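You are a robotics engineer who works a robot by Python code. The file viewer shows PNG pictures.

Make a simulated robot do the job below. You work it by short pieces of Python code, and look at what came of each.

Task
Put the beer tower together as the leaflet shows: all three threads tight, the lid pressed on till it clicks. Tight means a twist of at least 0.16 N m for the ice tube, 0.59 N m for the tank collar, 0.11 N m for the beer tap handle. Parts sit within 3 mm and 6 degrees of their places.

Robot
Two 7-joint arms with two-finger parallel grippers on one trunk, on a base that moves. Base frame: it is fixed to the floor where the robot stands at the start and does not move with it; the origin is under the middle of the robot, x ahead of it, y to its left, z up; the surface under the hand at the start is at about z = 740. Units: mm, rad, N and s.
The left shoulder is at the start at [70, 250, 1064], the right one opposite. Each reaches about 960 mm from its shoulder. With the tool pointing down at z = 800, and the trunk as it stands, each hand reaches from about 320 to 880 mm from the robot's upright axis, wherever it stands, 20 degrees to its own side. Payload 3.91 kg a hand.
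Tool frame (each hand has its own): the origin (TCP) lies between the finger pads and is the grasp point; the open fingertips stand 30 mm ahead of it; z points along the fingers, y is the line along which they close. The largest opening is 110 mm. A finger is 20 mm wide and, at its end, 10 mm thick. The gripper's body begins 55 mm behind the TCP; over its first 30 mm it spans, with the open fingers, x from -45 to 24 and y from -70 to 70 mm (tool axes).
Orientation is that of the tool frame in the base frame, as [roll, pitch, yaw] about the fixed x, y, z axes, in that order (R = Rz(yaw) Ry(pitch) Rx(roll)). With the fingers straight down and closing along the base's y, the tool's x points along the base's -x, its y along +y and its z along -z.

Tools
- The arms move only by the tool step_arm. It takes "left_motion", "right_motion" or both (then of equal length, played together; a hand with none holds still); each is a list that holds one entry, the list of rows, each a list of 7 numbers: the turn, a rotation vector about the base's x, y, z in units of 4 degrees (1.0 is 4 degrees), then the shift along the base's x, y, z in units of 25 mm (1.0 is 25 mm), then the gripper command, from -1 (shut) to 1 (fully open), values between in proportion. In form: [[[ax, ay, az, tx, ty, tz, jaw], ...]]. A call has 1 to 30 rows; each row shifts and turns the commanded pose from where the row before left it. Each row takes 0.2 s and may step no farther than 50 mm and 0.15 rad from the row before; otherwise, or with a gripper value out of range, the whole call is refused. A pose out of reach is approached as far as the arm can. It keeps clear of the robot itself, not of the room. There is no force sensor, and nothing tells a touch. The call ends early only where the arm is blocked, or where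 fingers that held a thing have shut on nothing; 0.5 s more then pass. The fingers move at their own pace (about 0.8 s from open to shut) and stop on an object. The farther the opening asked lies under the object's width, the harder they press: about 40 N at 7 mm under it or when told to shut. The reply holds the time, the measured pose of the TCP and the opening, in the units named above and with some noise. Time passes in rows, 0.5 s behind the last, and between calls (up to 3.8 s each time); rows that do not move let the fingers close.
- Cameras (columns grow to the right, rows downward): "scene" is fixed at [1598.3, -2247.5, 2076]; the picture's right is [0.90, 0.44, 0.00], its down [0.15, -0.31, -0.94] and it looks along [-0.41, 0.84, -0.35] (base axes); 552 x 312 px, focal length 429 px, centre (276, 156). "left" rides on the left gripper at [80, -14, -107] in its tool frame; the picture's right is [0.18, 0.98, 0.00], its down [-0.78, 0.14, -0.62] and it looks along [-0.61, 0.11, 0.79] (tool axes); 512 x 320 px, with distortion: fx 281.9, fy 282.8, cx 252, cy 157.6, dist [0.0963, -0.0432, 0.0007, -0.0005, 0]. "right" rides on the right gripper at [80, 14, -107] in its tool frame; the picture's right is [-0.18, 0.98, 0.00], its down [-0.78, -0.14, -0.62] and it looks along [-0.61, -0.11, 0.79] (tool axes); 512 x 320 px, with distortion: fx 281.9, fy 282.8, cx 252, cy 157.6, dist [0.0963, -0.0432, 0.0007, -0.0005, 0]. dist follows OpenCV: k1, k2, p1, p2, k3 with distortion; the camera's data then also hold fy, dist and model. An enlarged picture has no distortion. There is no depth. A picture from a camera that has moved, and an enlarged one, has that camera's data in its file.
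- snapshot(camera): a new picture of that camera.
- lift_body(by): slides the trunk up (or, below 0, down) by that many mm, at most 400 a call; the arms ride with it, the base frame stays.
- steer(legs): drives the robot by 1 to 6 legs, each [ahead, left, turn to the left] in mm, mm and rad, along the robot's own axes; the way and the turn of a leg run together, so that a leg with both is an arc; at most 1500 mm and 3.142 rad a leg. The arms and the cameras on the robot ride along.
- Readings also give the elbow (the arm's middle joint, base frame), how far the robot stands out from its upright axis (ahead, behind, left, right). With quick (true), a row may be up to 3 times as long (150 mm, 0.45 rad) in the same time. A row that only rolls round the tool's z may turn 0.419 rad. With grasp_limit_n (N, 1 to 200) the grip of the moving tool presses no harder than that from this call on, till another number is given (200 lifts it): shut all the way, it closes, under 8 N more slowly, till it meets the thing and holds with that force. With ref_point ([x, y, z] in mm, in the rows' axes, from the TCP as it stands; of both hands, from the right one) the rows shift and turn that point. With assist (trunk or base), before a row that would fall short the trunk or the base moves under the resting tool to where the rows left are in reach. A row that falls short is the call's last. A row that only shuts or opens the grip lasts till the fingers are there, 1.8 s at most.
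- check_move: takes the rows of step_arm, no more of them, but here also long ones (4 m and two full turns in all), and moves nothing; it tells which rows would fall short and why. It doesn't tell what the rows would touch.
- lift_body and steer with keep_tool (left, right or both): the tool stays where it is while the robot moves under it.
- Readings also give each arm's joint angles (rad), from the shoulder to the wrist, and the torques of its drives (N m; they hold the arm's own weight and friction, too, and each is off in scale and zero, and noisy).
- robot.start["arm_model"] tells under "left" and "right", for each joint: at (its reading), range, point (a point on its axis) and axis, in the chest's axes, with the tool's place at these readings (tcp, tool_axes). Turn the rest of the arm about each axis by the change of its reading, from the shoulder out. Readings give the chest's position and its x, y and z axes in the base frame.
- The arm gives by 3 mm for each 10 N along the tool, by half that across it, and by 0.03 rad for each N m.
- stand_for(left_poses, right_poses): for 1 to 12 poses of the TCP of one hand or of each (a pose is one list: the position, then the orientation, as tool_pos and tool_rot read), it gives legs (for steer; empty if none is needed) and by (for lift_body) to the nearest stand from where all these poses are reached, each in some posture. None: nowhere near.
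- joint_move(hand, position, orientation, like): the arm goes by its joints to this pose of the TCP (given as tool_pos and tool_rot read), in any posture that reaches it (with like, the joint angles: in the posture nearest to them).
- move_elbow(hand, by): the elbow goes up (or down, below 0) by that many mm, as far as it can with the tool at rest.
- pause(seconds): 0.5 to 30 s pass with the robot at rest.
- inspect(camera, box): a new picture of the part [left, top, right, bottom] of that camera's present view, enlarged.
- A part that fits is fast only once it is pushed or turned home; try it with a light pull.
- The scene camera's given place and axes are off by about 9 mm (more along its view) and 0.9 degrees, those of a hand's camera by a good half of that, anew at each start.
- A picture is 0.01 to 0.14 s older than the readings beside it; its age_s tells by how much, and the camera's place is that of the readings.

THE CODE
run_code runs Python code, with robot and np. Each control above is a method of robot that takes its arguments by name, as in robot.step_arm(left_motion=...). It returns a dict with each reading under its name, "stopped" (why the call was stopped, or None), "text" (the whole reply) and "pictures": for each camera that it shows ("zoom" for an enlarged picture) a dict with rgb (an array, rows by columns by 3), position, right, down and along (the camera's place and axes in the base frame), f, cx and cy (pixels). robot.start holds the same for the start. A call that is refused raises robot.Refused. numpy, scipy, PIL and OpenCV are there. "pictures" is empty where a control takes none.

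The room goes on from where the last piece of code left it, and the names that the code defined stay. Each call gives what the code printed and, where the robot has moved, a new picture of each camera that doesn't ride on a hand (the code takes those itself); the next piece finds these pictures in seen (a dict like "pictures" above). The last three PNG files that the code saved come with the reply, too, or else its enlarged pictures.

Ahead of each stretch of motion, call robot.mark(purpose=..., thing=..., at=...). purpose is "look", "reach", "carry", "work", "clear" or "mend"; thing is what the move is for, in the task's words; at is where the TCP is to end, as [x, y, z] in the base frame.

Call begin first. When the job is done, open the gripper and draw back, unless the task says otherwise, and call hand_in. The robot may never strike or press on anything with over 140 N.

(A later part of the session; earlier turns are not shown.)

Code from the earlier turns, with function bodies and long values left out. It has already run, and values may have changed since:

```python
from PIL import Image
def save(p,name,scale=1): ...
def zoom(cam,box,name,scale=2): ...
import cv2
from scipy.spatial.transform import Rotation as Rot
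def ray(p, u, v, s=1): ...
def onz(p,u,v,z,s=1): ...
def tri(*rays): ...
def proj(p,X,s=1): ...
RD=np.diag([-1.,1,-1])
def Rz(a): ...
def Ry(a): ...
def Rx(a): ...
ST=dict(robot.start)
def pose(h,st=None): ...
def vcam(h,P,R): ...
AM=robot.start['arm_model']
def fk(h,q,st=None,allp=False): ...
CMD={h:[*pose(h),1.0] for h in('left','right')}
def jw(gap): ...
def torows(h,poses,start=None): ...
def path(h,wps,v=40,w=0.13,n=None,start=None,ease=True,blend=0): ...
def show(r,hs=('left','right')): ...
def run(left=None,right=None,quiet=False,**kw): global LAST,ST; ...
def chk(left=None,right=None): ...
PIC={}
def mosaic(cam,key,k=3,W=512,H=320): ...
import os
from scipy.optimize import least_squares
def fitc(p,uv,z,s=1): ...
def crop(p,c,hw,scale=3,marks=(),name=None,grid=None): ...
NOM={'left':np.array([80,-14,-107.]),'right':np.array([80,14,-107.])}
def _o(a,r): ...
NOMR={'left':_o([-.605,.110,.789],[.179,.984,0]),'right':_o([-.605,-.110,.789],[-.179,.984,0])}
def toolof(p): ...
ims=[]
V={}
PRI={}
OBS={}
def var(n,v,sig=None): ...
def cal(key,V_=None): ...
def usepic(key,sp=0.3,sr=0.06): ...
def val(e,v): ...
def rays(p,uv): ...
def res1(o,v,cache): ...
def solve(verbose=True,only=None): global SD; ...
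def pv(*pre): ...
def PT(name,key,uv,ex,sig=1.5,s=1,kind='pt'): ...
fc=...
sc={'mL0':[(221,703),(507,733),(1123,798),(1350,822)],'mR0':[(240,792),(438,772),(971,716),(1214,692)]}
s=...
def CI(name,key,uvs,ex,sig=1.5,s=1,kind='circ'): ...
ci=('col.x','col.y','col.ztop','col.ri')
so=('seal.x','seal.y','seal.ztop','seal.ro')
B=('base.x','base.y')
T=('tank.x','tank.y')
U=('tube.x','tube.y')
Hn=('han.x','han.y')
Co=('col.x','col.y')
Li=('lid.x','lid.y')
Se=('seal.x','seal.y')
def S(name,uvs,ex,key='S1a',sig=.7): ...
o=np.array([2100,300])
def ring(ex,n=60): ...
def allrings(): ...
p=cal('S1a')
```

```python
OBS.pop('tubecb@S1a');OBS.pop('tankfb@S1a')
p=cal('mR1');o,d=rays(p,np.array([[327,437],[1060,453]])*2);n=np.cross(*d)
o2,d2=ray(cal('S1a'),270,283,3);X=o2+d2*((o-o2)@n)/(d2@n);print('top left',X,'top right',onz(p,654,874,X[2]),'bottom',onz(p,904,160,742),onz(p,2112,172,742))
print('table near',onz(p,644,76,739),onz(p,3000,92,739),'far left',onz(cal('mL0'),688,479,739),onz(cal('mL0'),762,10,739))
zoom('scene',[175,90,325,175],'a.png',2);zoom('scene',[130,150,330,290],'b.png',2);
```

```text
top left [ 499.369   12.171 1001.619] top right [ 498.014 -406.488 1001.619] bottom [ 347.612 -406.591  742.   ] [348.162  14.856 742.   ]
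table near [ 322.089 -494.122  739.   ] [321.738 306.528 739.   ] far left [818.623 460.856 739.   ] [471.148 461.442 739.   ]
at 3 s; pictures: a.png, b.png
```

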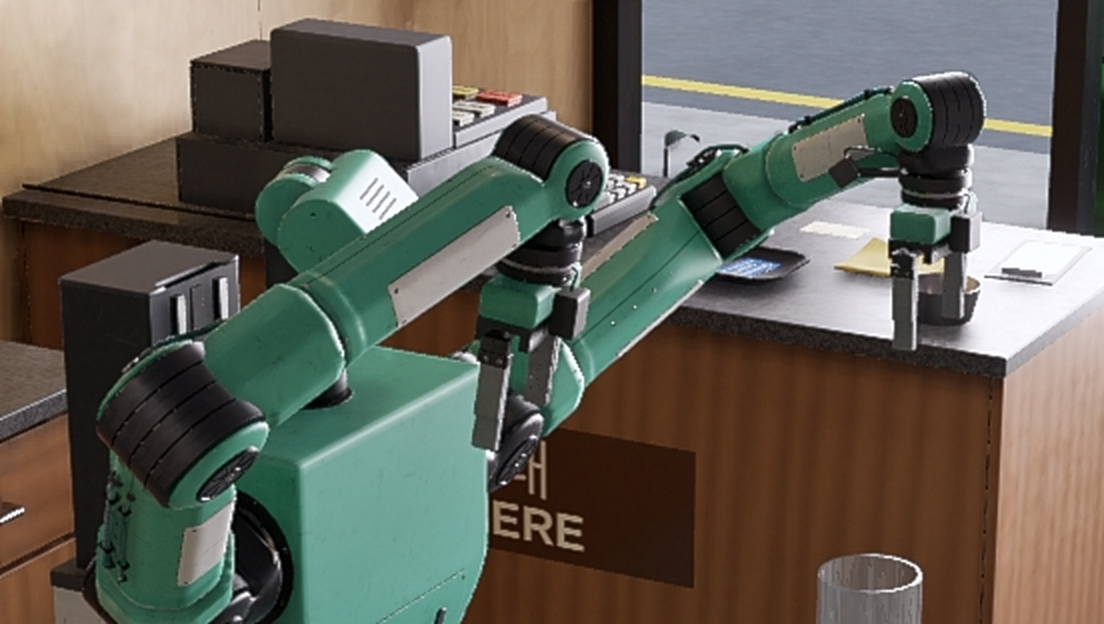

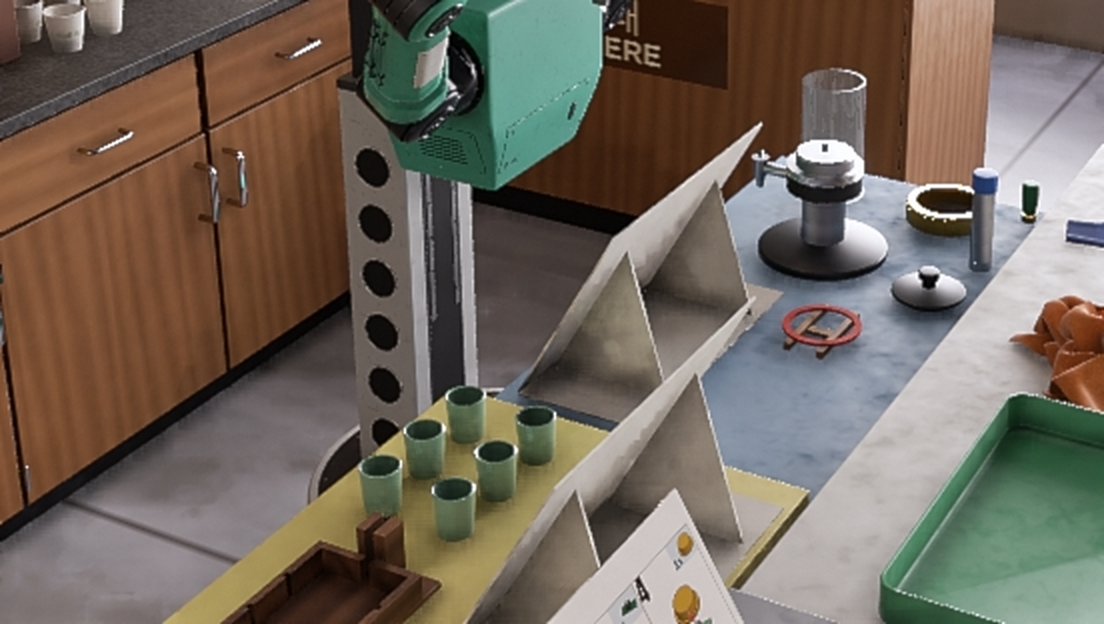

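```python
def fake(x=0,y=0,z=1064): return {'chest axes':robot.start['chest axes'],'chest position':[5.5+x,3.5+y,z]}
def ik(h,P,R,q0,st=None,elbow_up=0.0):
    lo,hi=np.array(AM[h]['range']).T;q0=np.clip(q0,lo+1e-3,hi-1e-3)
    def F(q):
        p,r,pts=fk(h,q,st,True)
        return np.r_[p-P,200*cv2.Rodrigues(r@R.T)[0][:,0],0.5*(q-q0),elbow_up*(pts[3][2]-2000)/300]
    f=least_squares(F,q0,bounds=(lo,hi),max_nfev=80);p,r,pts=fk(h,f.x,st,True)
    return f.x,np.linalg.norm(f.fun[:6]),pts
def segd(a,b,c,d):
    t=np.linspace(0,1,40)[:,None];A=a+(b-a)*t;C=np.array(c)+(np.array(d)-np.array(c))*t
    return np.linalg.norm(A[:,None]-C[None],axis=2).min()
def clear(pts): return dict(leaf=round(segd(pts[3],pts[5],(499,12,1002),(499,-406,1002))),tower=round(segd(pts[3],pts[5],(534,164,740),(534,164,1090))))
def Rside(az,s):
    a=np.radians(az);z=-np.array([np.cos(a),np.sin(a),0]);y=np.array([0,0,s*1.]);return np.array([np.cross(y,z),y,z]).T
def er(az): return np.array([np.cos(np.radians(az)),np.sin(np.radians(az)),0])
for by,tz in[(0,1214),(140,1214),(140,1264)]:
    st=fake(0,by,tz);print('---',by,tz)
    q=ST['right_joint angles']
    for n,P,R in[('seal',(640,-42,778),Rz(-90)@RD),('sealput',(534,190,915),Rz(-90)@RD),('collar',(622,322,778),Rz(-45)@RD),('press',(534,164,1090),Rz(-45)@RD),('lid',(733,102,790),RD)]:
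        q,e,pts=ik('right',np.array(P),R,q,st);print(n,q.round(2),round(e,1),pts[3].round(),clear(pts))
    for s in(1,-1):
        q=ST['left_joint angles']
        for az,z in[(135,1130),(145,895),(120,895),(90,895),(60,895),(45,895),(30,895)]:
            q,e,pts=ik('left',np.array([534,164,z])+90*er(az),Rside(az,s),q,st);print(s,az,z,q.round(2),round(e,1),pts[3].round(),clear(pts))
```

```text
--- 0 1214
seal [ 1.47  0.18 -2.12  1.23 -1.47  1.01 -0.53] 0.0 [ 465. -304. 1164.] {'leaf': 83, 'tower': 232}
sealput [ 1.55 -0.17 -1.85  1.26 -1.5   1.3  -0.15] 0.0 [ 462. -160. 1202.] {'leaf': 147, 'tower': 22}
collar [ 1.13 -0.4  -1.57  0.66 -1.98  1.13 -1.25] 69.8 [ 397.  -74. 1060.] {'leaf': 54, 'tower': 5}
press [ 1.53 -0.09 -1.34  1.36 -1.66  1.79 -0.91] 0.0 [ 468. -192. 1202.] {'leaf': 202, 'tower': 186}
lid [ 1.23 -0.4  -1.58  0.13 -1.75  1.24 -2.59] 9.9 [ 411.  -74. 1093.] {'leaf': 56, 'tower': 150}
1 135 1130 [ 2.22  1.46 -2.57  2.45  1.99  0.34 -2.2 ] 0.0 [ 124.  648. 1233.] {'leaf': 407, 'tower': 283}
1 145 895 [ 1.38  1.02 -2.49  2.15  1.8   1.12 -2.29] 0.0 [ 286.  585. 1158.] {'leaf': 383, 'tower': 280}
1 120 895 [ 1.56  1.05 -2.57  1.91  1.16  0.92 -1.62] 0.0 [ 281.  592. 1195.] {'leaf': 422, 'tower': 280}
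1 90 895 [ 1.58  0.84 -2.57  1.49  0.63  1.26 -1.06] 0.0 [ 348.  541. 1201.] {'leaf': 446, 'tower': 280}
1 60 895 [ 1.47  0.52 -2.53  0.98  0.4   1.78 -0.87] 0.0 [ 420.  441. 1163.] {'leaf': 415, 'tower': 259}
1 45 895 [ 1.29  0.45 -2.09  0.71  0.    2.01 -0.69] 5.4 [ 422.  411. 1104.] {'leaf': 382, 'tower': 227}
1 30 895 [ 1.39  0.36 -2.3   0.73  0.    2.01 -0.8 ] 41.0 [ 443.  377. 1134.] {'leaf': 348, 'tower': 190}
-1 135 1130 [ 2.02  1.49 -2.35  2.45  2.03  0.31  0.9 ] 0.0 [ 120.  649. 1222.] {'leaf': 407, 'tower': 283}
-1 145 895 [ 1.25  1.09 -2.31  2.15  1.77  1.02  0.83] 0.0 [ 255.  599. 1139.] {'leaf': 383, 'tower': 280}
-1 120 895 [ 1.56  1.05 -2.57  1.91  1.16  0.92  1.53] 0.0 [ 281.  592. 1195.] {'leaf': 422, 'tower': 280}
-1 90 895 [ 1.58  0.84 -2.57  1.49  0.63  1.26  2.08] 0.0 [ 348.  541. 1201.] {'leaf': 446, 'tower': 280}
-1 60 895 [ 1.47  0.52 -2.54  0.98  0.41  1.79  2.27] 0.0 [ 421.  440. 1164.] {'leaf': 414, 'tower': 259}
-1 45 895 [ 1.29  0.45 -2.09  0.71  0.    2.01  2.45] 5.4 [ 422.  411. 1104.] {'leaf': 382, 'tower': 227}
-1 30 895 [ 1.39  0.36 -2.3   0.73  0.    2.01  2.34] 41.0 [ 443.  377. 1134.] {'leaf': 348, 'tower': 190}
--- 140 1214
seal [ 1.52  0.45 -2.17  1.37 -1.48  0.95 -0.67] 0.0 [ 438. -267. 1183.] {'leaf': 79, 'tower': 232}
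sealput [ 1.6   0.17 -1.89  1.62 -1.55  1.25 -0.13] 0.0 [ 469. -156. 1220.] {'leaf': 154, 'tower': 23}
collar [ 1.28 -0.32 -1.91  0.67 -1.55  1.2  -1.32] 0.0 [ 428.   36. 1101.] {'leaf': 112, 'tower': 16}
press [ 1.7   0.28 -1.56  1.69 -1.44  1.6  -0.94] 0.0 [ 458. -198. 1266.] {'leaf': 267, 'tower': 190}
lid [ 1.3   0.06 -1.75  0.74 -1.62  1.24 -2.43] 0.0 [ 456. -112. 1102.] {'leaf': 74, 'tower': 171}
1 135 1130 [ 1.84  0.94 -2.2   2.51 -0.6  -0.85  0.5 ] 0.0 [ 315.  705. 1269.] {'leaf': 407, 'tower': 283}
1 145 895 [ 1.16  0.72 -2.2   2.15 -1.05 -1.2   0.52] 0.0 [ 353.  642. 1079.] {'leaf': 383, 'tower': 280}
1 120 895 [ 1.47  0.75 -2.46  1.99 -1.54 -0.91  1.14] 0.0 [ 369.  656. 1168.] {'leaf': 422, 'tower': 280}
1 90 895 [ 1.59  0.6  -2.57  1.6  -2.24 -1.08  1.91] 0.0 [ 409.  607. 1204.] {'leaf': 446, 'tower': 280}
1 60 895 [ 1.5   0.33 -2.54  1.08 -2.59 -1.58  2.27] 0.0 [ 451.  512. 1172.] {'leaf': 439, 'tower': 279}
1 45 895 [ 1.4   0.16 -2.53  0.73 -2.69 -1.89  2.36] 0.0 [ 460.  445. 1132.] {'leaf': 403, 'tower': 247}
1 30 895 [ 1.37  0.07 -2.45  0.58 -2.86 -2.01  2.39] 26.1 [ 460.  409. 1118.] {'leaf': 367, 'tower': 211}
-1 135 1130 [ 1.75  0.97 -2.11  2.51  2.58  0.81  0.43] 0.0 [ 309.  713. 1247.] {'leaf': 407, 'tower': 283}
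-1 145 895 [ 1.09  0.75 -2.11  2.15  2.07  1.14  0.48] 0.0 [ 335.  653. 1064.] {'leaf': 383, 'tower': 280}
-1 120 895 [ 1.4   0.8  -2.37  1.99  1.56  0.83  1.14] 0.0 [ 353.  670. 1153.] {'leaf': 422, 'tower': 280}
-1 90 895 [ 1.59  0.6  -2.57  1.61  0.91  1.08  1.91] 0.0 [ 409.  607. 1204.] {'leaf': 446, 'tower': 280}
-1 60 895 [ 1.51  0.32 -2.56  1.08  0.57  1.59  2.26] 0.0 [ 452.  509. 1174.] {'leaf': 438, 'tower': 279}
-1 45 895 [ 1.4   0.17 -2.5   0.73  0.42  1.89  2.37] 0.0 [ 459.  449. 1130.] {'leaf': 404, 'tower': 249}
-1 30 895 [ 1.29  0.13 -2.12  0.56  0.    2.01  2.5 ] 24.6 [ 452.  426. 1095.] {'leaf': 373, 'tower': 218}
--- 140 1264
seal [ 1.43  0.4  -2.19  1.27 -1.49  0.89 -0.69] 0.0 [ 441. -251. 1200.] {'leaf': 85, 'tower': 232}
sealput [ 1.53  0.15 -1.94  1.57 -1.61  1.19 -0.13] 0.0 [ 470. -148. 1242.] {'leaf': 163, 'tower': 24}
collar [ 1.17 -0.4  -1.93  0.46 -1.57  1.16 -1.43] 0.0 [ 402.   64. 1117.] {'leaf': 144, 'tower': 36}
press [ 1.69  0.28 -1.67  1.71 -1.47  1.49 -0.93] 0.0 [ 460. -198. 1307.] {'leaf': 289, 'tower': 190}
lid [ 1.23 -0.02 -1.79  0.57 -1.58  1.17 -2.51] 0.0 [ 446.  -82. 1126.] {'leaf': 86, 'tower': 160}
1 135 1130 [ 1.68  0.92 -2.21  2.46 -0.76 -0.88  0.52] 0.0 [ 325.  701. 1279.] {'leaf': 407, 'tower': 283}
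1 145 895 [ 1.02  0.7  -2.14  2.03 -1.15 -1.16  0.57] 0.0 [ 336.  638. 1091.] {'leaf': 383, 'tower': 280}
1 120 895 [ 1.33  0.72 -2.41  1.87 -1.61 -0.93  1.17] 0.0 [ 368.  646. 1176.] {'leaf': 422, 'tower': 280}
1 90 895 [ 1.48  0.54 -2.57  1.49 -2.23 -1.14  1.88] 0.0 [ 417.  589. 1215.] {'leaf': 446, 'tower': 280}
1 60 895 [ 1.39  0.28 -2.57  0.93 -2.57 -1.63  2.24] 0.0 [ 450.  490. 1178.] {'leaf': 434, 'tower': 276}
1 45 895 [ 1.25  0.09 -2.57  0.48 -2.66 -1.98  2.35] 0.0 [ 446.  416. 1124.] {'leaf': 388, 'tower': 231}
1 30 895 [ 1.27  0.04 -2.49  0.46 -2.86 -2.01  2.35] 35.6 [ 449.  394. 1132.] {'leaf': 359, 'tower': 202}
-1 135 1130 [ 1.53  0.98 -2.05  2.46  2.42  0.81  0.42] 0.0 [ 310.  713. 1246.] {'leaf': 407, 'tower': 283}
-1 145 895 [ 0.91  0.75 -1.99  2.03  1.95  1.07  0.52] 0.0 [ 307.  651. 1070.] {'leaf': 383, 'tower': 280}
-1 120 895 [ 1.24  0.79 -2.27  1.87  1.45  0.83  1.18] 0.0 [ 345.  664. 1157.] {'leaf': 422, 'tower': 280}
-1 90 895 [ 1.48  0.54 -2.57  1.49  0.91  1.14  1.88] 0.0 [ 417.  589. 1215.] {'leaf': 446, 'tower': 280}
-1 60 895 [ 1.39  0.28 -2.57  0.93  0.57  1.63  2.24] 0.0 [ 450.  490. 1178.] {'leaf': 434, 'tower': 276}
-1 45 895 [ 1.26  0.09 -2.56  0.49  0.48  1.98  2.35] 0.0 [ 446.  416. 1125.] {'leaf': 388, 'tower': 232}
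-1 30 895 [ 1.22  0.08 -2.17  0.45  0.    2.01  2.43] 34.7 [ 443.  407. 1116.] {'leaf': 364, 'tower': 208}
at 3 s; pictures: none, as the robot has not moved
```

```python
robot.mark(purpose="reach",thing="seal ring",at=[640,-42,900])
r=robot.lift_body(by=170,keep_tool="both");ST=r;print(r['text'])
r=robot.steer(legs=[[0,160,0]],keep_tool="left");ST=r;print(r['text'])
def camtool(h):
    p=robot.snapshot(camera=h)['pictures'][h];p['cam']=h;return toolof(p)
for h in('left','right'):
    P,R=camtool(h);print(h,P,Rot.from_matrix(R@RD.T).as_rotvec(degrees=True));CMD[h]=[P,R,1.]
pp=path('right',[((615,-42,1100),Rz(-70)@RD,1),((640,-42,900),Rz(-90)@RD,1)],blend=2)
print(len(pp));chk(right=pp);
```

```text
time: 6.2
left_tool_pos: [466.9, 463.2, 1189.0]
left_tool_rot: [-3.139, -0.003, 3.141]
left_finger_gap: 110.4
left_joint angles: [2.471, 1.344, -2.194, 1.93, 1.834, -1.751, 0.55]
left_joint torques: [12.72, -14.54, 9.58, -3.01, 0.09, -0.06, -0.07]
left_elbow: [146.3, 639.0, 1308.7]
right_tool_pos: [371.1, -169.5, 1269.6]
right_tool_rot: [-3.138, -0.158, -2.966]
right_finger_gap: 110.0
right_joint angles: [2.304, 0.787, -1.723, 2.143, -0.798, 1.681, -1.976]
right_joint torques: [14.99, -4.75, 6.35, -5.67, 0.19, 0.13, -0.06]
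right_elbow: [289.0, -521.3, 1428.9]
trunk travel left (down, up): [-669.0, 271.0]
robot x, y, heading: [-0.6, -0.7, 0.001]
stands out: [522.0, 290.0, 714.0, 592.0]
chest position: [4.5, 1.9, 1233.6]
chest axes: [[1.0, 0.0, -0.0028], [0.0, 1.0, -0.0009], [0.0028, 0.0009, 1.0]]
time: 9.9
left_tool_pos: [466.7, 463.1, 1190.5]
left_tool_rot: [-3.139, -0.003, -3.138]
left_finger_gap: 110.4
left_joint angles: [2.377, 1.045, -2.117, 2.084, 1.983, -1.543, 0.925]
left_joint torques: [14.81, -8.8, 8.42, -4.63, 0.04, 0.06, -0.09]
left_elbow: [226.1, 744.1, 1385.5]
right_tool_pos: [371.4, -11.5, 1268.8]
right_tool_rot: [-3.138, -0.157, -2.963]
right_finger_gap: 110.0
right_joint angles: [2.304, 0.789, -1.723, 2.145, -0.798, 1.679, -1.976]
right_joint torques: [14.46, -5.03, 6.08, -5.23, 0.11, 0.02, -0.02]
right_elbow: [292.7, -361.4, 1430.0]
trunk travel left (down, up): [-670.0, 270.0]
robot x, y, heading: [2.5, 156.4, 0.003]
stands out: [523.0, 290.0, 671.0, 592.0]
chest position: [3.1, 157.9, 1234.8]
chest axes: [[1.0, 0.0029, -0.003], [-0.0029, 1.0, -0.0007], [0.003, 0.0007, 1.0]]
left [ 467.378  460.673 1188.996] [-0.101  0.201  0.188]
right [ 370.683  -11.91  1270.574] [-1.02   8.941 10.149]
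17
every row is in reach
at 10 s; pictures: scene
```

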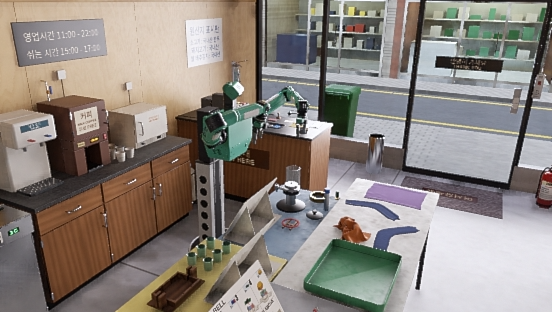

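```python
for i in range(3): print(camtool('left')[0],camtool('right')[0])
m=mosaic('left','mL1');os.remove('mL1.png')
a=cv2.cvtColor(PIC['mL0']['rgb'],cv2.COLOR_RGB2GRAY);b=cv2.cvtColor(m['rgb'],cv2.COLOR_RGB2GRAY)
pts=np.float32([[173,343],[631,484],[688,479],[560,215],[866,238],[1003,565],[410,565],[270,95],[60,105],[459,294],[1123,798]]).reshape(-1,1,2)
p2,stt,err=cv2.calcOpticalFlowPyrLK(a,b,pts,None,winSize=(41,41))
zs=[781.7,803.8,739,769,0,800,800,750,910,0,0]
for u,u2,z in zip(pts[:,0],p2[:,0],zs):
    X=onz(cal(PIC['mL0']),*u,z);print(u,u2-u,'pred',proj(cal(m),X)[0]-u)
print(toolof(PIC['mL0'])[0],Rot.from_matrix(toolof(PIC['mL0'])[1]@RD.T).as_rotvec(degrees=True))
print(toolof(m)[0],Rot.from_matrix(toolof(m)[1]@RD.T).as_rotvec(degrees=True))
```

```text
[ 467.378  460.673 1188.996] [ 370.683  -11.91  1270.574]
[ 467.378  460.673 1188.996] [ 370.683  -11.91  1270.574]
[ 467.378  460.673 1188.996] [ 370.683  -11.91  1270.574]
axis spread 1.1102230246251565e-16 pos spread [0. 0. 0.]
[173. 343.] [3.352 1.172] pred [6.478 3.376]
[631. 484.] [2.208 2.092] pred [4.793 4.602]
[688. 479.] [2.123 2.123] pred [4.096 4.581]
[560. 215.] [3.478 2.521] pred [7.013 5.413]
[866. 238.] [0.393 1.493] pred [2.298 4.815]
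[1003.  565.] [1.436 2.543] pred [3.528 5.63 ]
[410. 565.] [1.518 1.028] pred [4.104 3.613]
[270.  95.] [5.279 1.515] pred [8.674 4.935]
[ 60. 105.] [6.527 2.415] pred [12.386  5.36 ]
[459. 294.] [-0.018  0.171] pred [2.532 3.093]
[1123.  798.] [-0.015 -0.034] pred [-0.382  5.026]
[ 468.787  464.903 1189.391] [ 0.009  0.008 -0.009]
[ 467.378  460.673 1188.996] [-0.101  0.201  0.188]
at 10 s; pictures: 105_zoom.png, 106_zoom.png, 107_zoom.png
```

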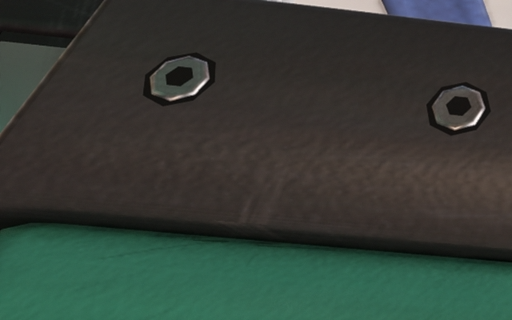

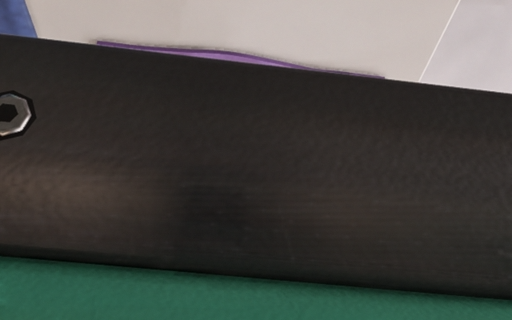

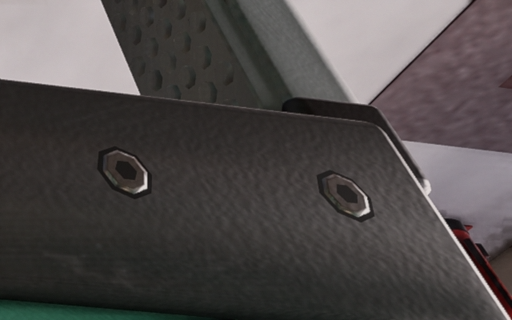

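```python
def avgpose(a,b): return (a[0]+b[0])/2,Rot.from_matrix([a[1],b[1]]).mean().as_matrix()
def setpose(p,P,R):
    h=p['cam'];C=R@NOMR[h];p.update(position=P+R@NOM[h],right=C[:,0],down=C[:,1],along=C[:,2]);p.pop('_C',None);p.pop('_tool',None)
def fuse(p):
    if 'raw' not in p: p['raw']=toolof(p)
    setpose(p,*avgpose(p['raw'],p['meas']))
for k in('mL0','mR0','mR1','mL1'): fuse(PIC[k])
def usepic(key,sp=0.6,sr=0.1):
    if PIC[key]['cam']!='scene' and key+'.t0' not in V:
        for i in range(3): var(f'{key}.t{i}',0,sp);var(f'{key}.r{i}',0,sr)
for k in('mL0','mR0','mR1'):
    for i in range(3): PRI[f'{k}.t{i}']=(0,.6);PRI[f'{k}.r{i}']=(0,.1)
def shot(h,key,k=3):
    p=mosaic(h,key,k);fuse(p)
    print(key,'cam-cmd',(p['raw'][0]-p['cmd'][0]).round(1),Rot.from_matrix(p['raw'][1]@p['cmd'][1].T).as_rotvec(degrees=True).round(2));return p
for h in('left','right'): CMD[h]=[*avgpose(camtool(h),pose(h)),1.]
pp=path('right',[((615,-42,1100),Rz(-70)@RD,1),((640,-42,900),Rz(-90)@RD,1)],blend=2)
r=run(right=pp)
print(clear(fk('right',ST['right_joint angles'],allp=True)[2]))
m=shot('right','mR2')
```

```text
t 14.5 stopped None
right pos [641.4 -39.8 899.8] err [ 1.4  2.2 -0.2] rot err [ 0.    0.32 -0.05] gap 110.0 
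   q [1.716, 0.529, -2.185, 1.515, -1.391, 1.044, -0.67] 
   tq [25.0, -1.52, 7.41, -1.73, -0.11, -0.06, -0.01] elbow [421.9, -279.9, 1278.3]
{'leaf': 160, 'tower': 231}
axis spread 1.1102230246251565e-16 pos spread [0. 0. 0.]
mR2 cam-cmd [ 2.2  2.6 -1. ] [-0.06  0.21  0.03]
at 15 s; pictures: scene, mR2.png
```

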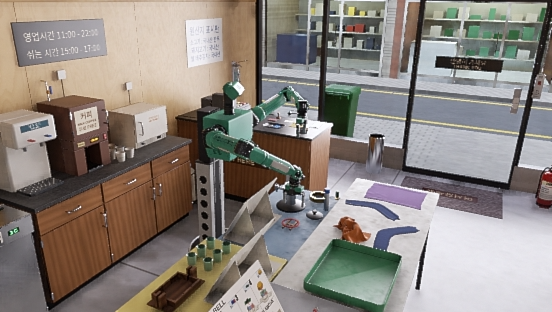

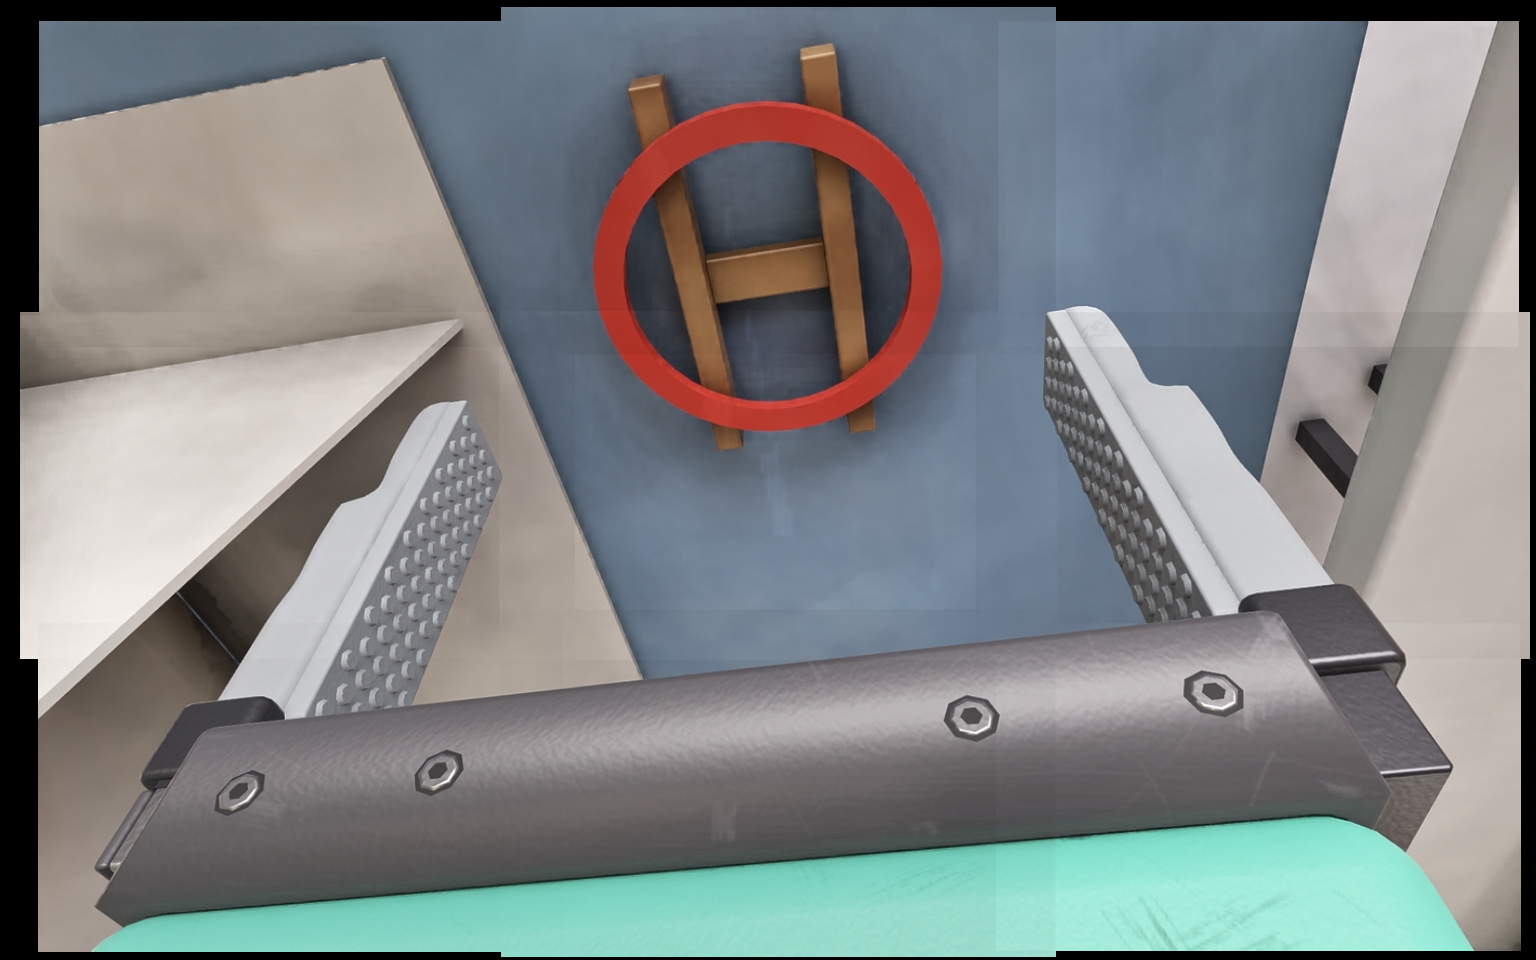

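```python
from scipy.ndimage import map_coordinates,gaussian_filter1d
def edges(key,X,N,sr=6,chan=None,sign=0,minc=4):
    """search the strongest edge near projected 3D points X along projected directions N"""
    p=cal(key);uv=proj(p,X);n=proj(p,X+0.5*N[0])-uv
    t=proj(p,X+0.5*N[1])-uv;t/=np.linalg.norm(t,axis=1)[:,None];nn=np.c_[-t[:,1],t[:,0]];nn*=np.sign((nn*n).sum(1))[:,None]
    s=np.arange(-sr-2,sr+2.01,0.25);im=p['rgb'].astype(np.float32)
    if chan is not None: im=chan(im)[...,None]
    out=[]
    for c,d,tt in zip(uv,nn,t):
        if not(sr+3<c[0]<im.shape[1]-sr-3 and sr+3<c[1]<im.shape[0]-sr-3):continue
        q=c+s[:,None,None]*d+np.arange(-2,3)[None,:,None]*tt
        if (p['rgb'][q[:,2,1].astype(int),q[:,2,0].astype(int)].sum(-1)==0).sum()>4:continue
        pr=np.stack([map_coordinates(im[...,k],[q[...,1],q[...,0]],order=1).mean(1) for k in range(im.shape[2])],1)
        g=gaussian_filter1d(pr,3,axis=0,order=1)*4
        g=np.linalg.norm(g,axis=1) if sign==0 else sign*g.mean(1)
        g[:8]=0;g[-8:]=0;i=g.argmax()
        if g[i]>minc and 8<i<len(s)-9: out.append(c+s[i]*d)
    return np.array(out)
def arc(key,ex,a0,a1,n=12,rel=True):
    x,y,z,r=[val(e,V) for e in ex];o=cal(key)['position']
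    a=np.radians(np.linspace(a0,a1,n))+(np.arctan2(o[1]-y,o[0]-x) if rel else 0)
    e=np.c_[np.cos(a),np.sin(a),0*a];return np.array([x,y,z])+r*e,(e,np.c_[-np.sin(a),np.cos(a),0*a])
def AUTO(name,key,ex,a0,a1,n=12,sig=1.5,rel=True,**kw):
    uv=edges(key,*arc(key,ex,a0,a1,n,rel),**kw)
    if len(uv): CI(name,key,uv,ex,sig)
    return uv
def report(key):
    cache={};print({k.split('@')[0]:round(float(np.sqrt(np.mean(res1(o,V,cache)**2))*o[4]),1) for k,o in OBS.items() if o[1]==key})
def over(key,c,hw,scale,name,extra=None):
    p=cal(key);mk=[]
    for o in OBS.values():
        if o[1]==key:
            if o[0]=='circ': mk.append((proj(p,ring(o[3],90)),(0,255,255)))
    for o in OBS.values():
        if o[1]==key: mk.append((o[2],(255,255,0)))
    if extra is not None: mk.append((proj(p,extra),(255,0,255)))
    return crop(p,c,hw,scale,mk,name,50)
red=lambda im:255*(im[...,0]-1.5*im[...,1])/(im.sum(-1)+1)
PRI['g.h']=(55.4,.4)
def sealobs(key,Se=Se,zt='seal.ztop',zb='seal.zbot',sr=14):
    AUTO('sealo',key,Se+(zt,'seal.ro'),85,275,16,chan=red,sign=-1,sr=sr);AUTO('seali',key,Se+(zt,'seal.ri'),-50,50,10,chan=red,sign=1,sr=sr)
    AUTO('sealob',key,Se+(zb,'seal.ro'),-45,45,10,chan=red,sign=-1,sr=sr);AUTO('sealib',key,Se+(zb,'seal.ri'),95,265,14,chan=red,sign=1,sr=sr)
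sealobs('mR2');sealobs('mR0',sr=5)
solve(False);report('mR2');report('mR0');pv('right','g.','table','seal','mR2','base')
over('mR2',(770,260),(220,220),2.5,'o.png');
```

```text
{'sealo': 0.5, 'seali': 0.7, 'sealob': 0.5, 'sealib': 0.7}
{'f0': 0.3, 'f1': 0.3, 'f2': 0.5, 'f3': 1.6, 's0': 0.6, 's1': 0.6, 's2': 0.5, 's3': 0.2, 'knob': 1.0, 'han': 0.4, 'sealo': 0.8, 'plt': 0.3, 'sh': 0.2, 'spt': 0.4, 'tubeb': 1.5, 'tubes': 0.5, 'lid': 0.5, 'seali': 0.7, 'sealob': 0.6, 'sealib': 0.6}
right.t0=2.54(0.31) right.r0=-0.30(0.12) right.t1=-5.42(0.47) right.r1=0.19(0.10) right.t2=-7.35(0.95) right.r2=-0.39(0.08) right.f=-0.02(0.17)
g.tip=29.95(0.39) g.w=9.83(0.11) g.x0=-0.02(0.20) g.h=55.41(0.29) g.sx=23.39(0.67) g.sz=-63.69(0.72) g.sy1=24.95(0.29) g.sy2=45.52(0.52)
table.z=739.57(1.41)
seal.x=637.87(0.67) seal.y=-69.99(0.74) seal.ztop=755.56(1.29) seal.ro=56.03(0.24) seal.ri=46.03(0.23) seal.zbot=750.65(1.33)
mR2.t0=-0.02(0.56) mR2.r0=0.02(0.09) mR2.t1=-0.14(0.53) mR2.r1=0.00(0.09) mR2.t2=0.05(0.54) mR2.r2=0.00(0.10)
base.x=532.28(0.68) base.y=163.41(0.76) base.zstud=920.98(1.36) base.rp=99.61(0.46) base.zp=751.61(1.51) base.rc=33.61(0.58) base.rh=57.89(0.61) base.zh0=847.97(1.49) base.zh1=874.70(1.48) base.zsh=888.73(1.35) base.rs=45.19(0.66) base.rs2=42.34(0.36) base.zs=908.33(1.19) base.rsh=58.20(0.46)
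at 15 s; pictures: o.png
```

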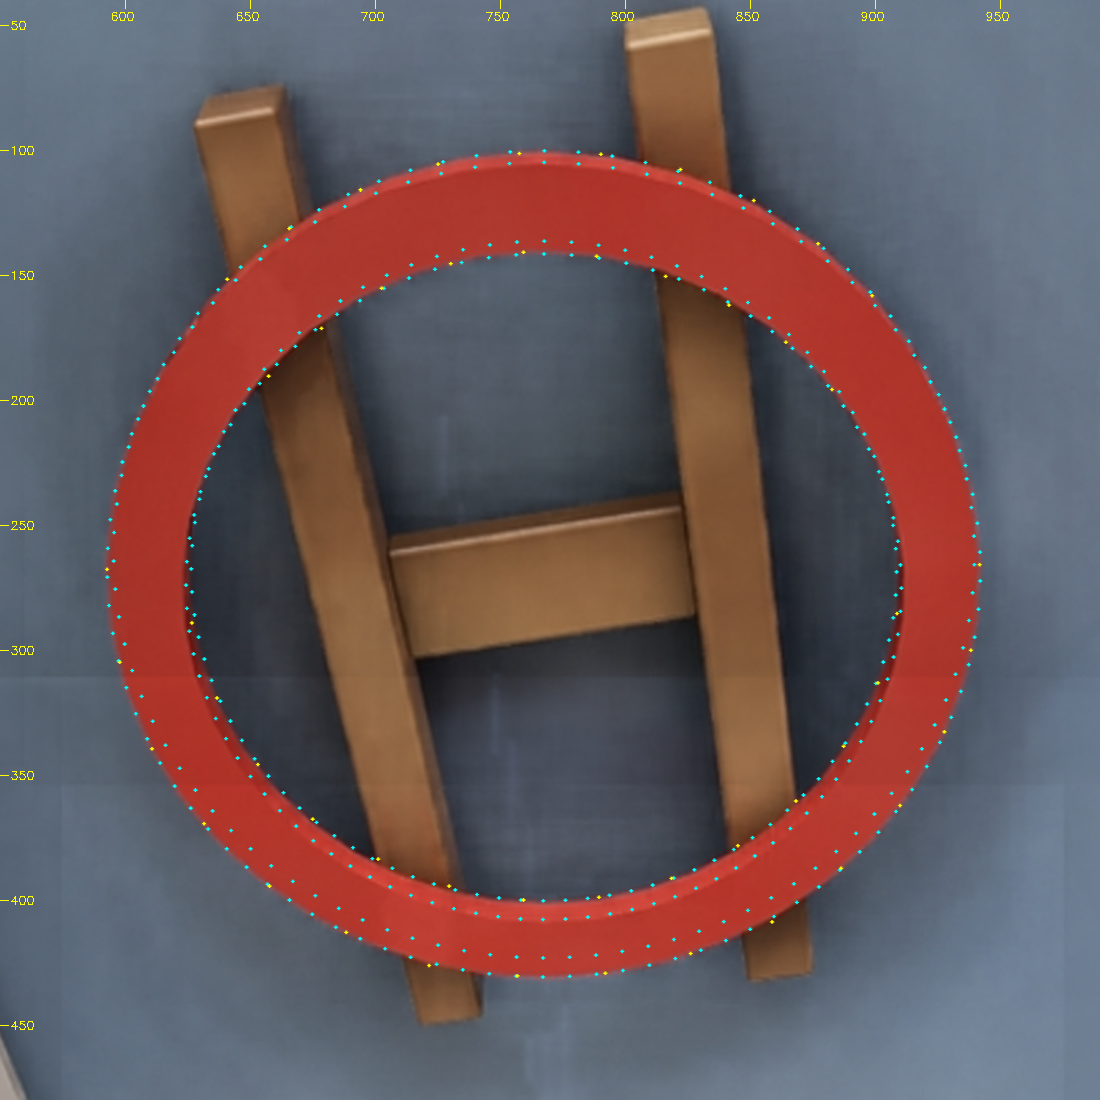

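```python
def truepose(key):
    """tool pose of a picture after the fit"""
    p=PIC[key];h=p['cam'];a=cal(key);b=cal(p);P,R=toolof(p)
    Ca=np.array([a['right'],a['down'],a['along']]).T;Cb=np.array([b['right'],b['down'],b['along']]).T
    D=Ca@Cb.T;return a['position']+D@(P-b['position']),D@R
P,R=truepose('mR2');print(P)
CMD['right'][0]=P;CMD['right'][1]=R
r=run(right=path('right',[((637.9,-43,797),Rz(-90)@RD,1)],v=28))
print(clear(fk('right',ST['right_joint angles'],allp=True)[2]))
m=shot('right','mR3')
sealobs('mR3',sr=16);solve(False);report('mR3');pv('right','g.','table','seal','mR3')
P,R=truepose('mR3');print(P,'seal in tool',R.T@(np.array([V['seal.x'],V['seal.y'],V['seal.zbot']])-P))
```

```text
[641.774 -39.496 899.262]
t 16.0 stopped None
right pos [635.7 -43.6 799.9] err [-2.2 -0.6  2.9] rot err [ 0.11 -0.09  0.07] gap 110.0 
   q [1.522, 0.501, -2.166, 1.407, -1.51, 0.948, -0.67] 
   tq [24.15, -0.05, 6.73, -1.12, -0.14, -0.17, 0.0] elbow [429.1, -270.9, 1204.8]
{'leaf': 90, 'tower': 232}
axis spread 1.1102230246251565e-16 pos spread [0. 0. 0.]
mR3 cam-cmd [-0.8 -0.2  2.4] [ 0.15 -0.12  0.1 ]
{'sealo': 0.4, 'seali': 0.6, 'sealob': 0.3, 'sealib': 0.9}
right.t0=2.53(0.30) right.r0=-0.28(0.11) right.t1=-5.36(0.44) right.r1=0.20(0.09) right.t2=-7.26(0.91) right.r2=-0.39(0.08) right.f=-0.02(0.17)
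g.tip=29.95(0.39) g.w=9.82(0.11) g.x0=-0.03(0.20) g.h=55.39(0.28) g.sx=23.36(0.65) g.sz=-63.68(0.71) g.sy1=24.93(0.28) g.sy2=45.48(0.50)
table.z=739.59(1.32)
seal.x=637.70(0.49) seal.y=-69.72(0.64) seal.ztop=755.54(1.07) seal.ro=55.98(0.21) seal.ri=46.07(0.19) seal.zbot=750.66(1.08)
mR3.t0=0.18(0.47) mR3.r0=-0.01(0.09) mR3.t1=0.20(0.47) mR3.r1=0.02(0.09) mR3.t2=0.14(0.46) mR3.r2=0.00(0.10)
[636.555 -43.725 799.662] seal in tool [-26.1     0.999  48.952]
at 16 s; pictures: scene, mR3.png
```

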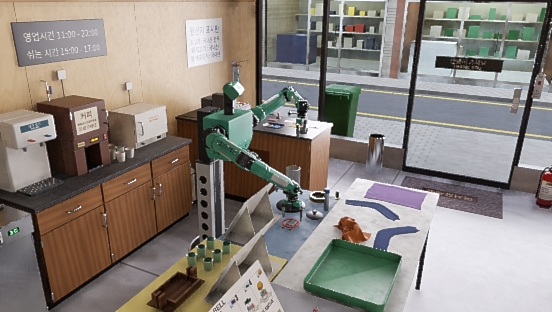

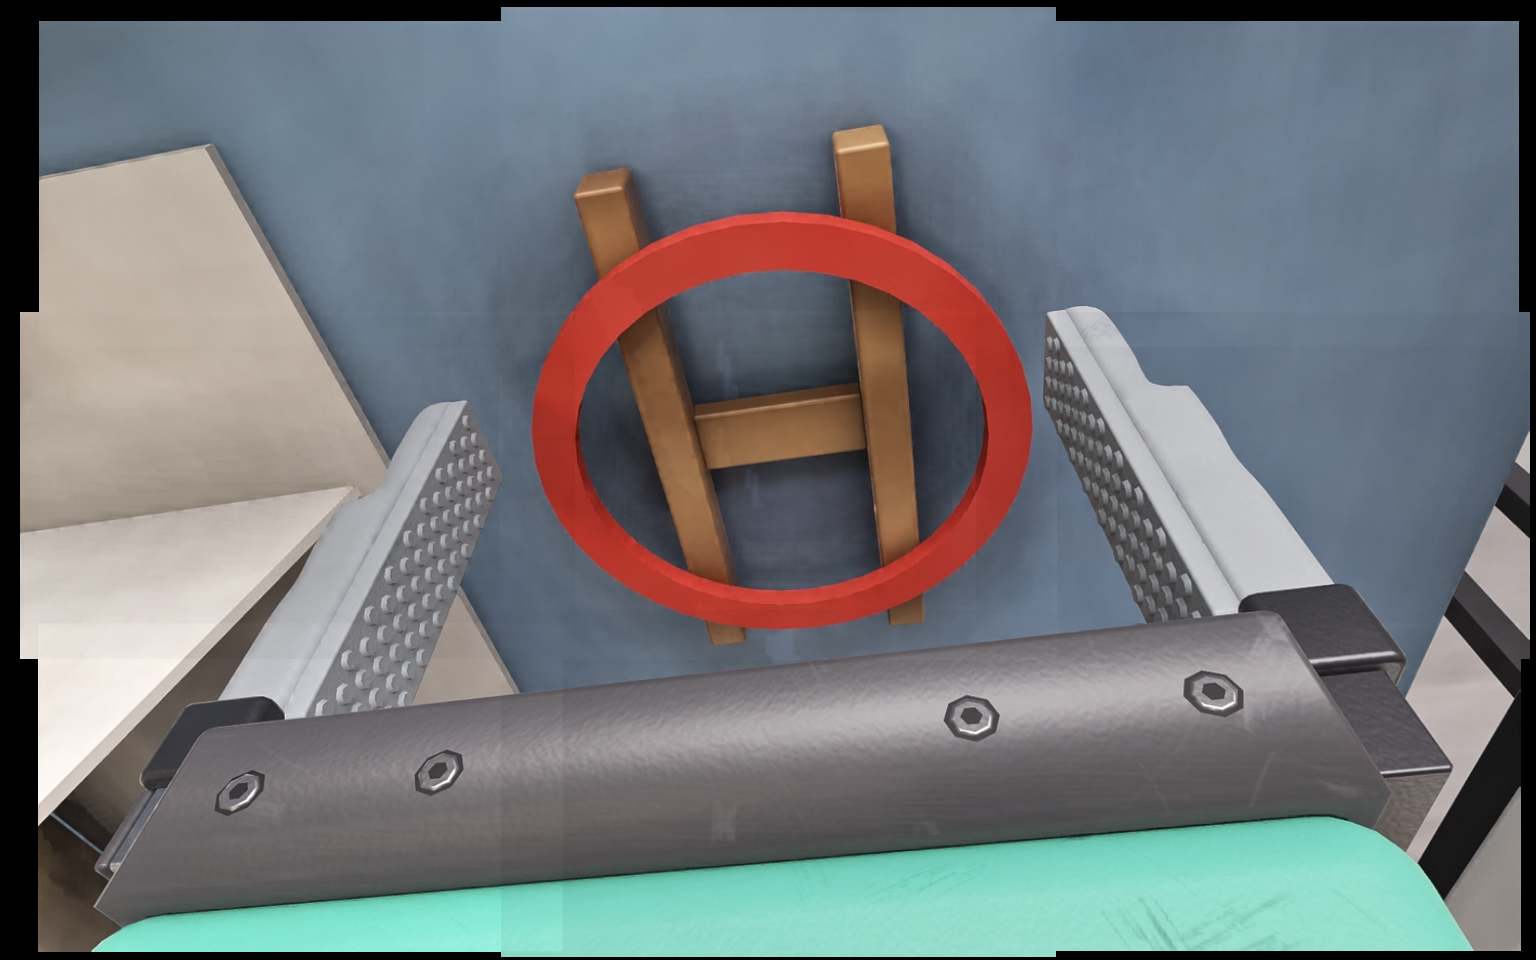

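```python
def rel(h,d,R=None,j=None,**kw): return path(h,[(CMD[h][0]+np.array(d,float),R,j)],**kw)
def hold(h,j=None,n=1): return [[CMD[h][0].copy(),CMD[h][1],CMD[h][2] if j is None else j]]*n
robot.mark(purpose="reach",thing="seal ring",at=[638,-43,778])
r=run(right=rel('right',(1.0,1.1,-21.5),n=3))
m=shot('right','mR4')
sealobs('mR4',sr=12);solve(False);report('mR4');pv('table','seal','mR4')
P,R=truepose('mR4');print(P,'seal in tool',R.T@(np.array([V['seal.x'],V['seal.y'],V['seal.zbot']])-P))
zoom('scene',[250,160,342,240],'a.png',3);
```

```text
t 16.9 stopped None
right pos [636.4 -43.  777.9] err [-2.5 -1.1  2.4] rot err [ 0.11 -0.09  0.07] gap 110.0 
   q [1.48, 0.483, -2.168, 1.365, -1.518, 0.925, -0.679] 
   tq [25.25, 0.58, 6.75, -0.72, -0.09, -0.13, 0.05] elbow [432.0, -262.7, 1193.1]
axis spread 1.1102230246251565e-16 pos spread [0. 0. 0.]
mR4 cam-cmd [-1.9 -1.4  2.8] [ 0.02 -0.07  0.07]
{'sealo': 2.2, 'seali': 0.6, 'sealob': 0.3, 'sealib': 0.9}
table.z=739.89(1.28)
seal.x=637.65(0.40) seal.y=-69.52(0.60) seal.ztop=755.84(0.96) seal.ro=55.93(0.20) seal.ri=46.00(0.18) seal.zbot=751.15(0.98)
mR4.t0=0.13(0.42) mR4.r0=0.01(0.09) mR4.t1=-0.05(0.41) mR4.r1=0.02(0.09) mR4.t2=0.38(0.40) mR4.r2=0.01(0.10)
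[636.855 -43.352 777.738] seal in tool [-26.198   0.714  26.555]
at 17 s; pictures: scene, mR4.png, a.png
```

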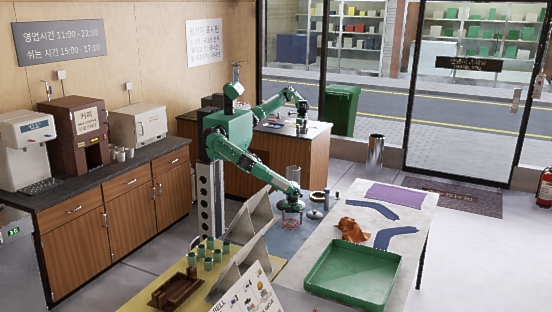

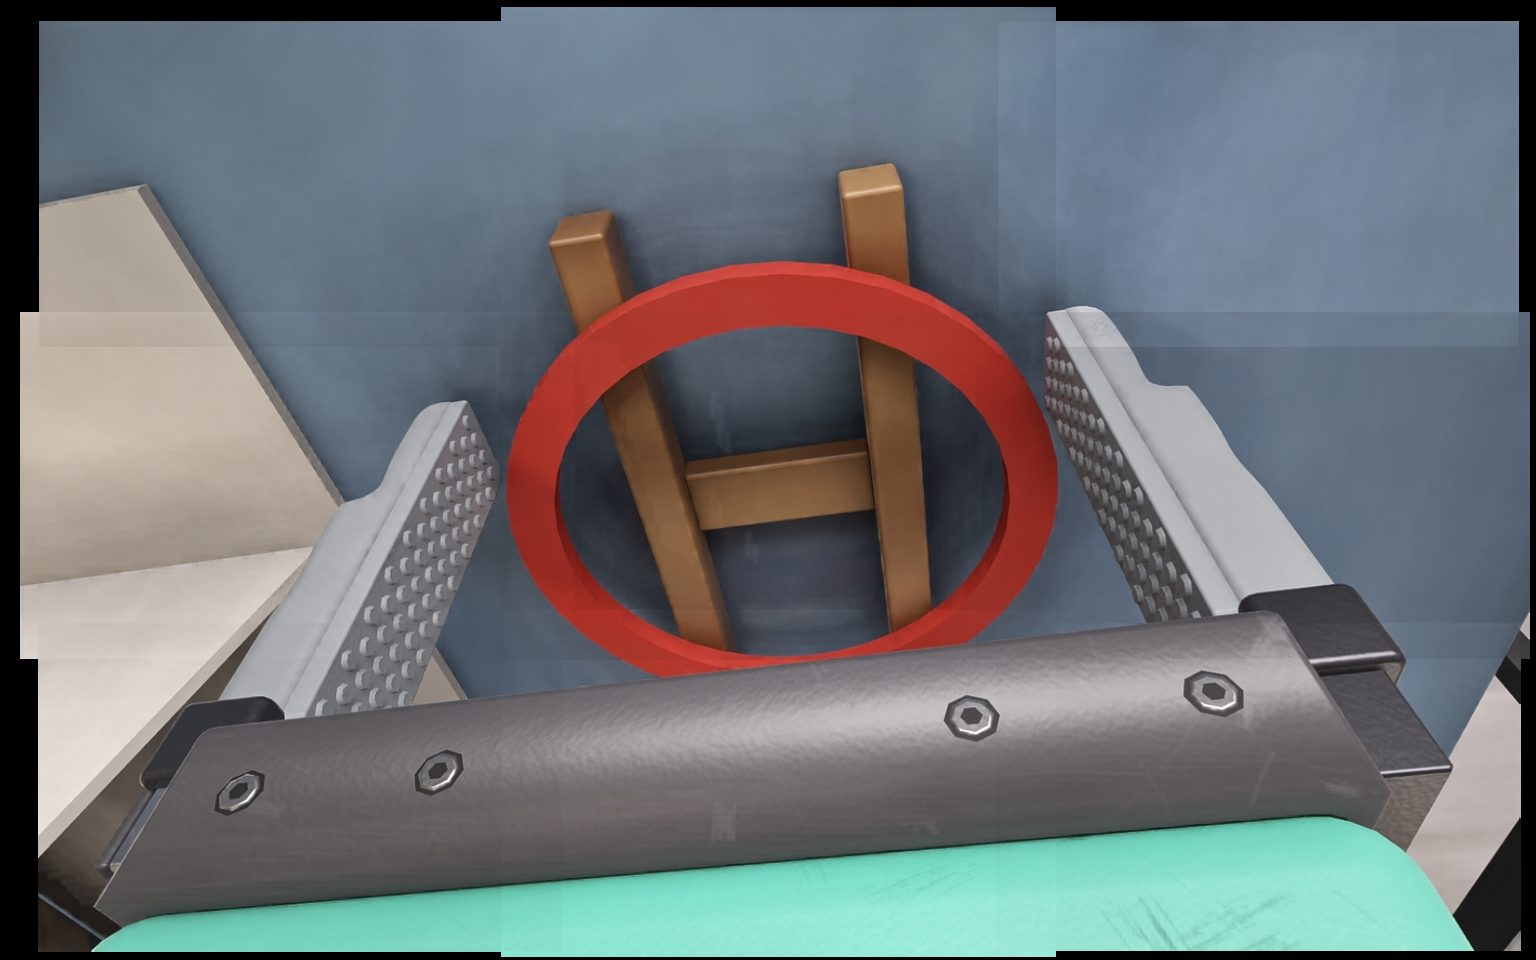

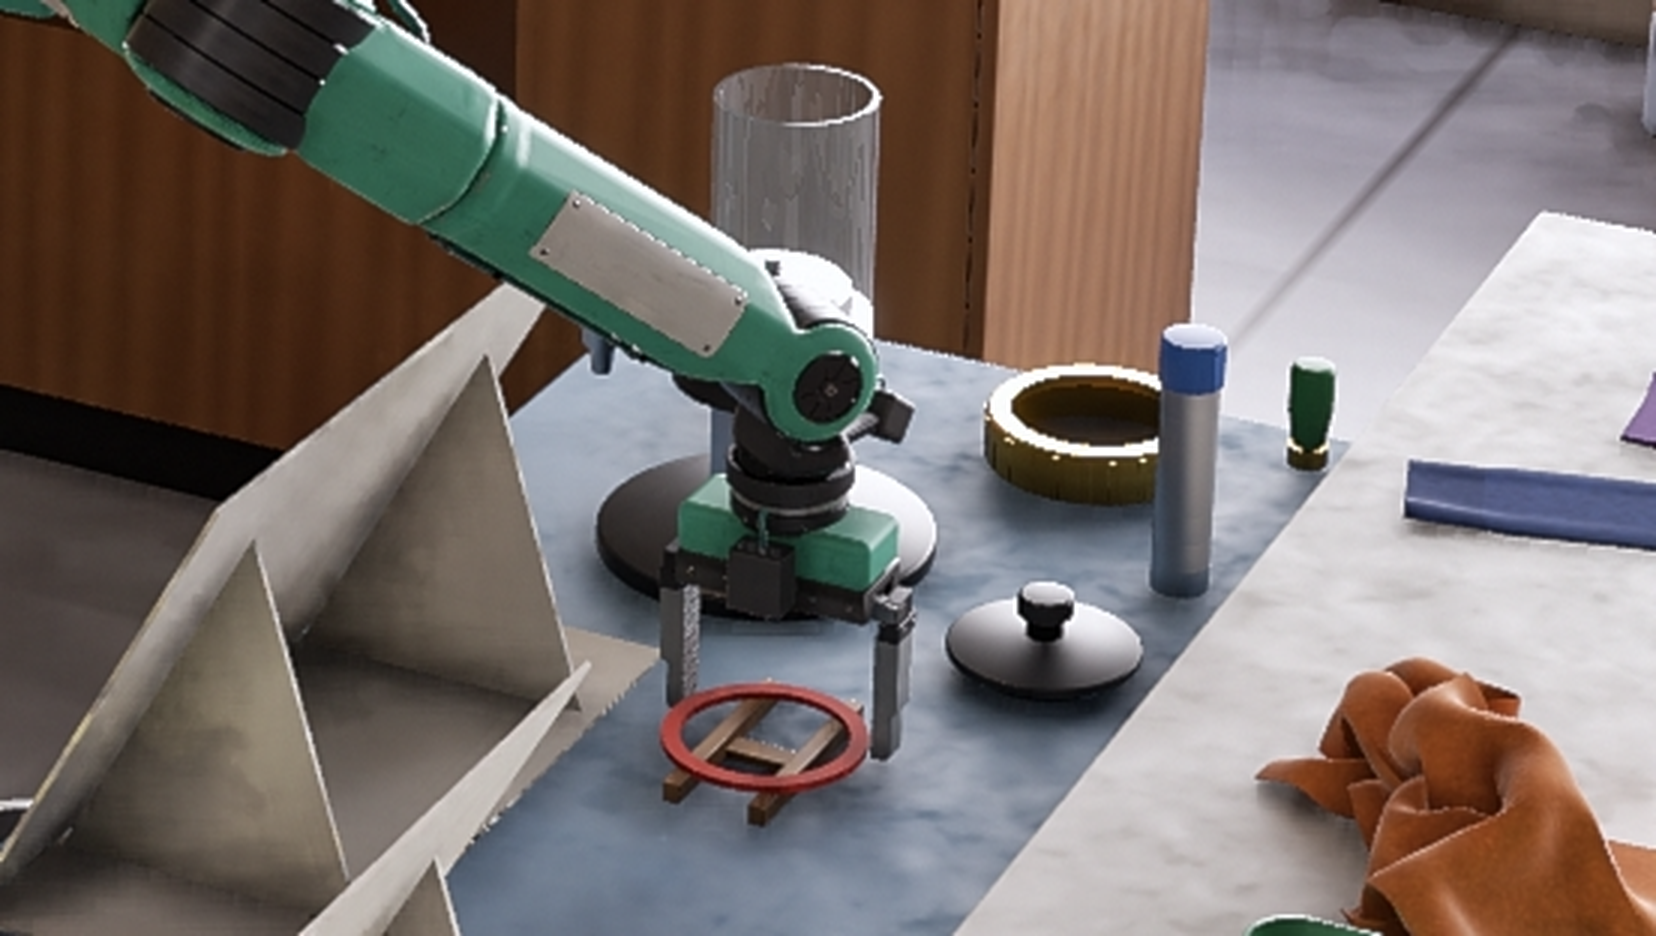

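```python
r=run(right=hold('right',jw(101),2),grasp_limit_n=20)
robot.mark(purpose="carry",thing="seal ring",at=[532,190,920])
r=run(right=rel('right',(0,0,35),n=3))
m=shot('right','mR5')
```

```text
t 17.7 stopped None
right pos [636.5 -42.7 778.1] err [-2.4 -0.8  2.6] rot err [-0.29 -0.26  0.01] gap 104.2 
   q [1.482, 0.48, -2.169, 1.365, -1.525, 0.927, -0.672] 
   tq [23.59, -0.05, 6.35, -1.02, -0.02, -0.12, -0.03] elbow [432.8, -261.6, 1191.8]
t 18.8 stopped None
right pos [637.7 -43.2 810.1] err [-1.2 -1.3 -0.4] rot err [-0.29 -0.15  0.01] gap 104.2 
   q [1.536, 0.51, -2.157, 1.424, -1.517, 0.969, -0.658] 
   tq [24.6, 0.08, 7.46, -1.25, 0.03, 0.04, -0.07] elbow [430.1, -273.1, 1212.5]
axis spread 1.1102230246251565e-16 pos spread [0. 0. 0.]
mR5 cam-cmd [-3.5 -1.7 -0.1] [-0.31 -0.16  0.08]
at 19 s; pictures: scene, mR5.png
```

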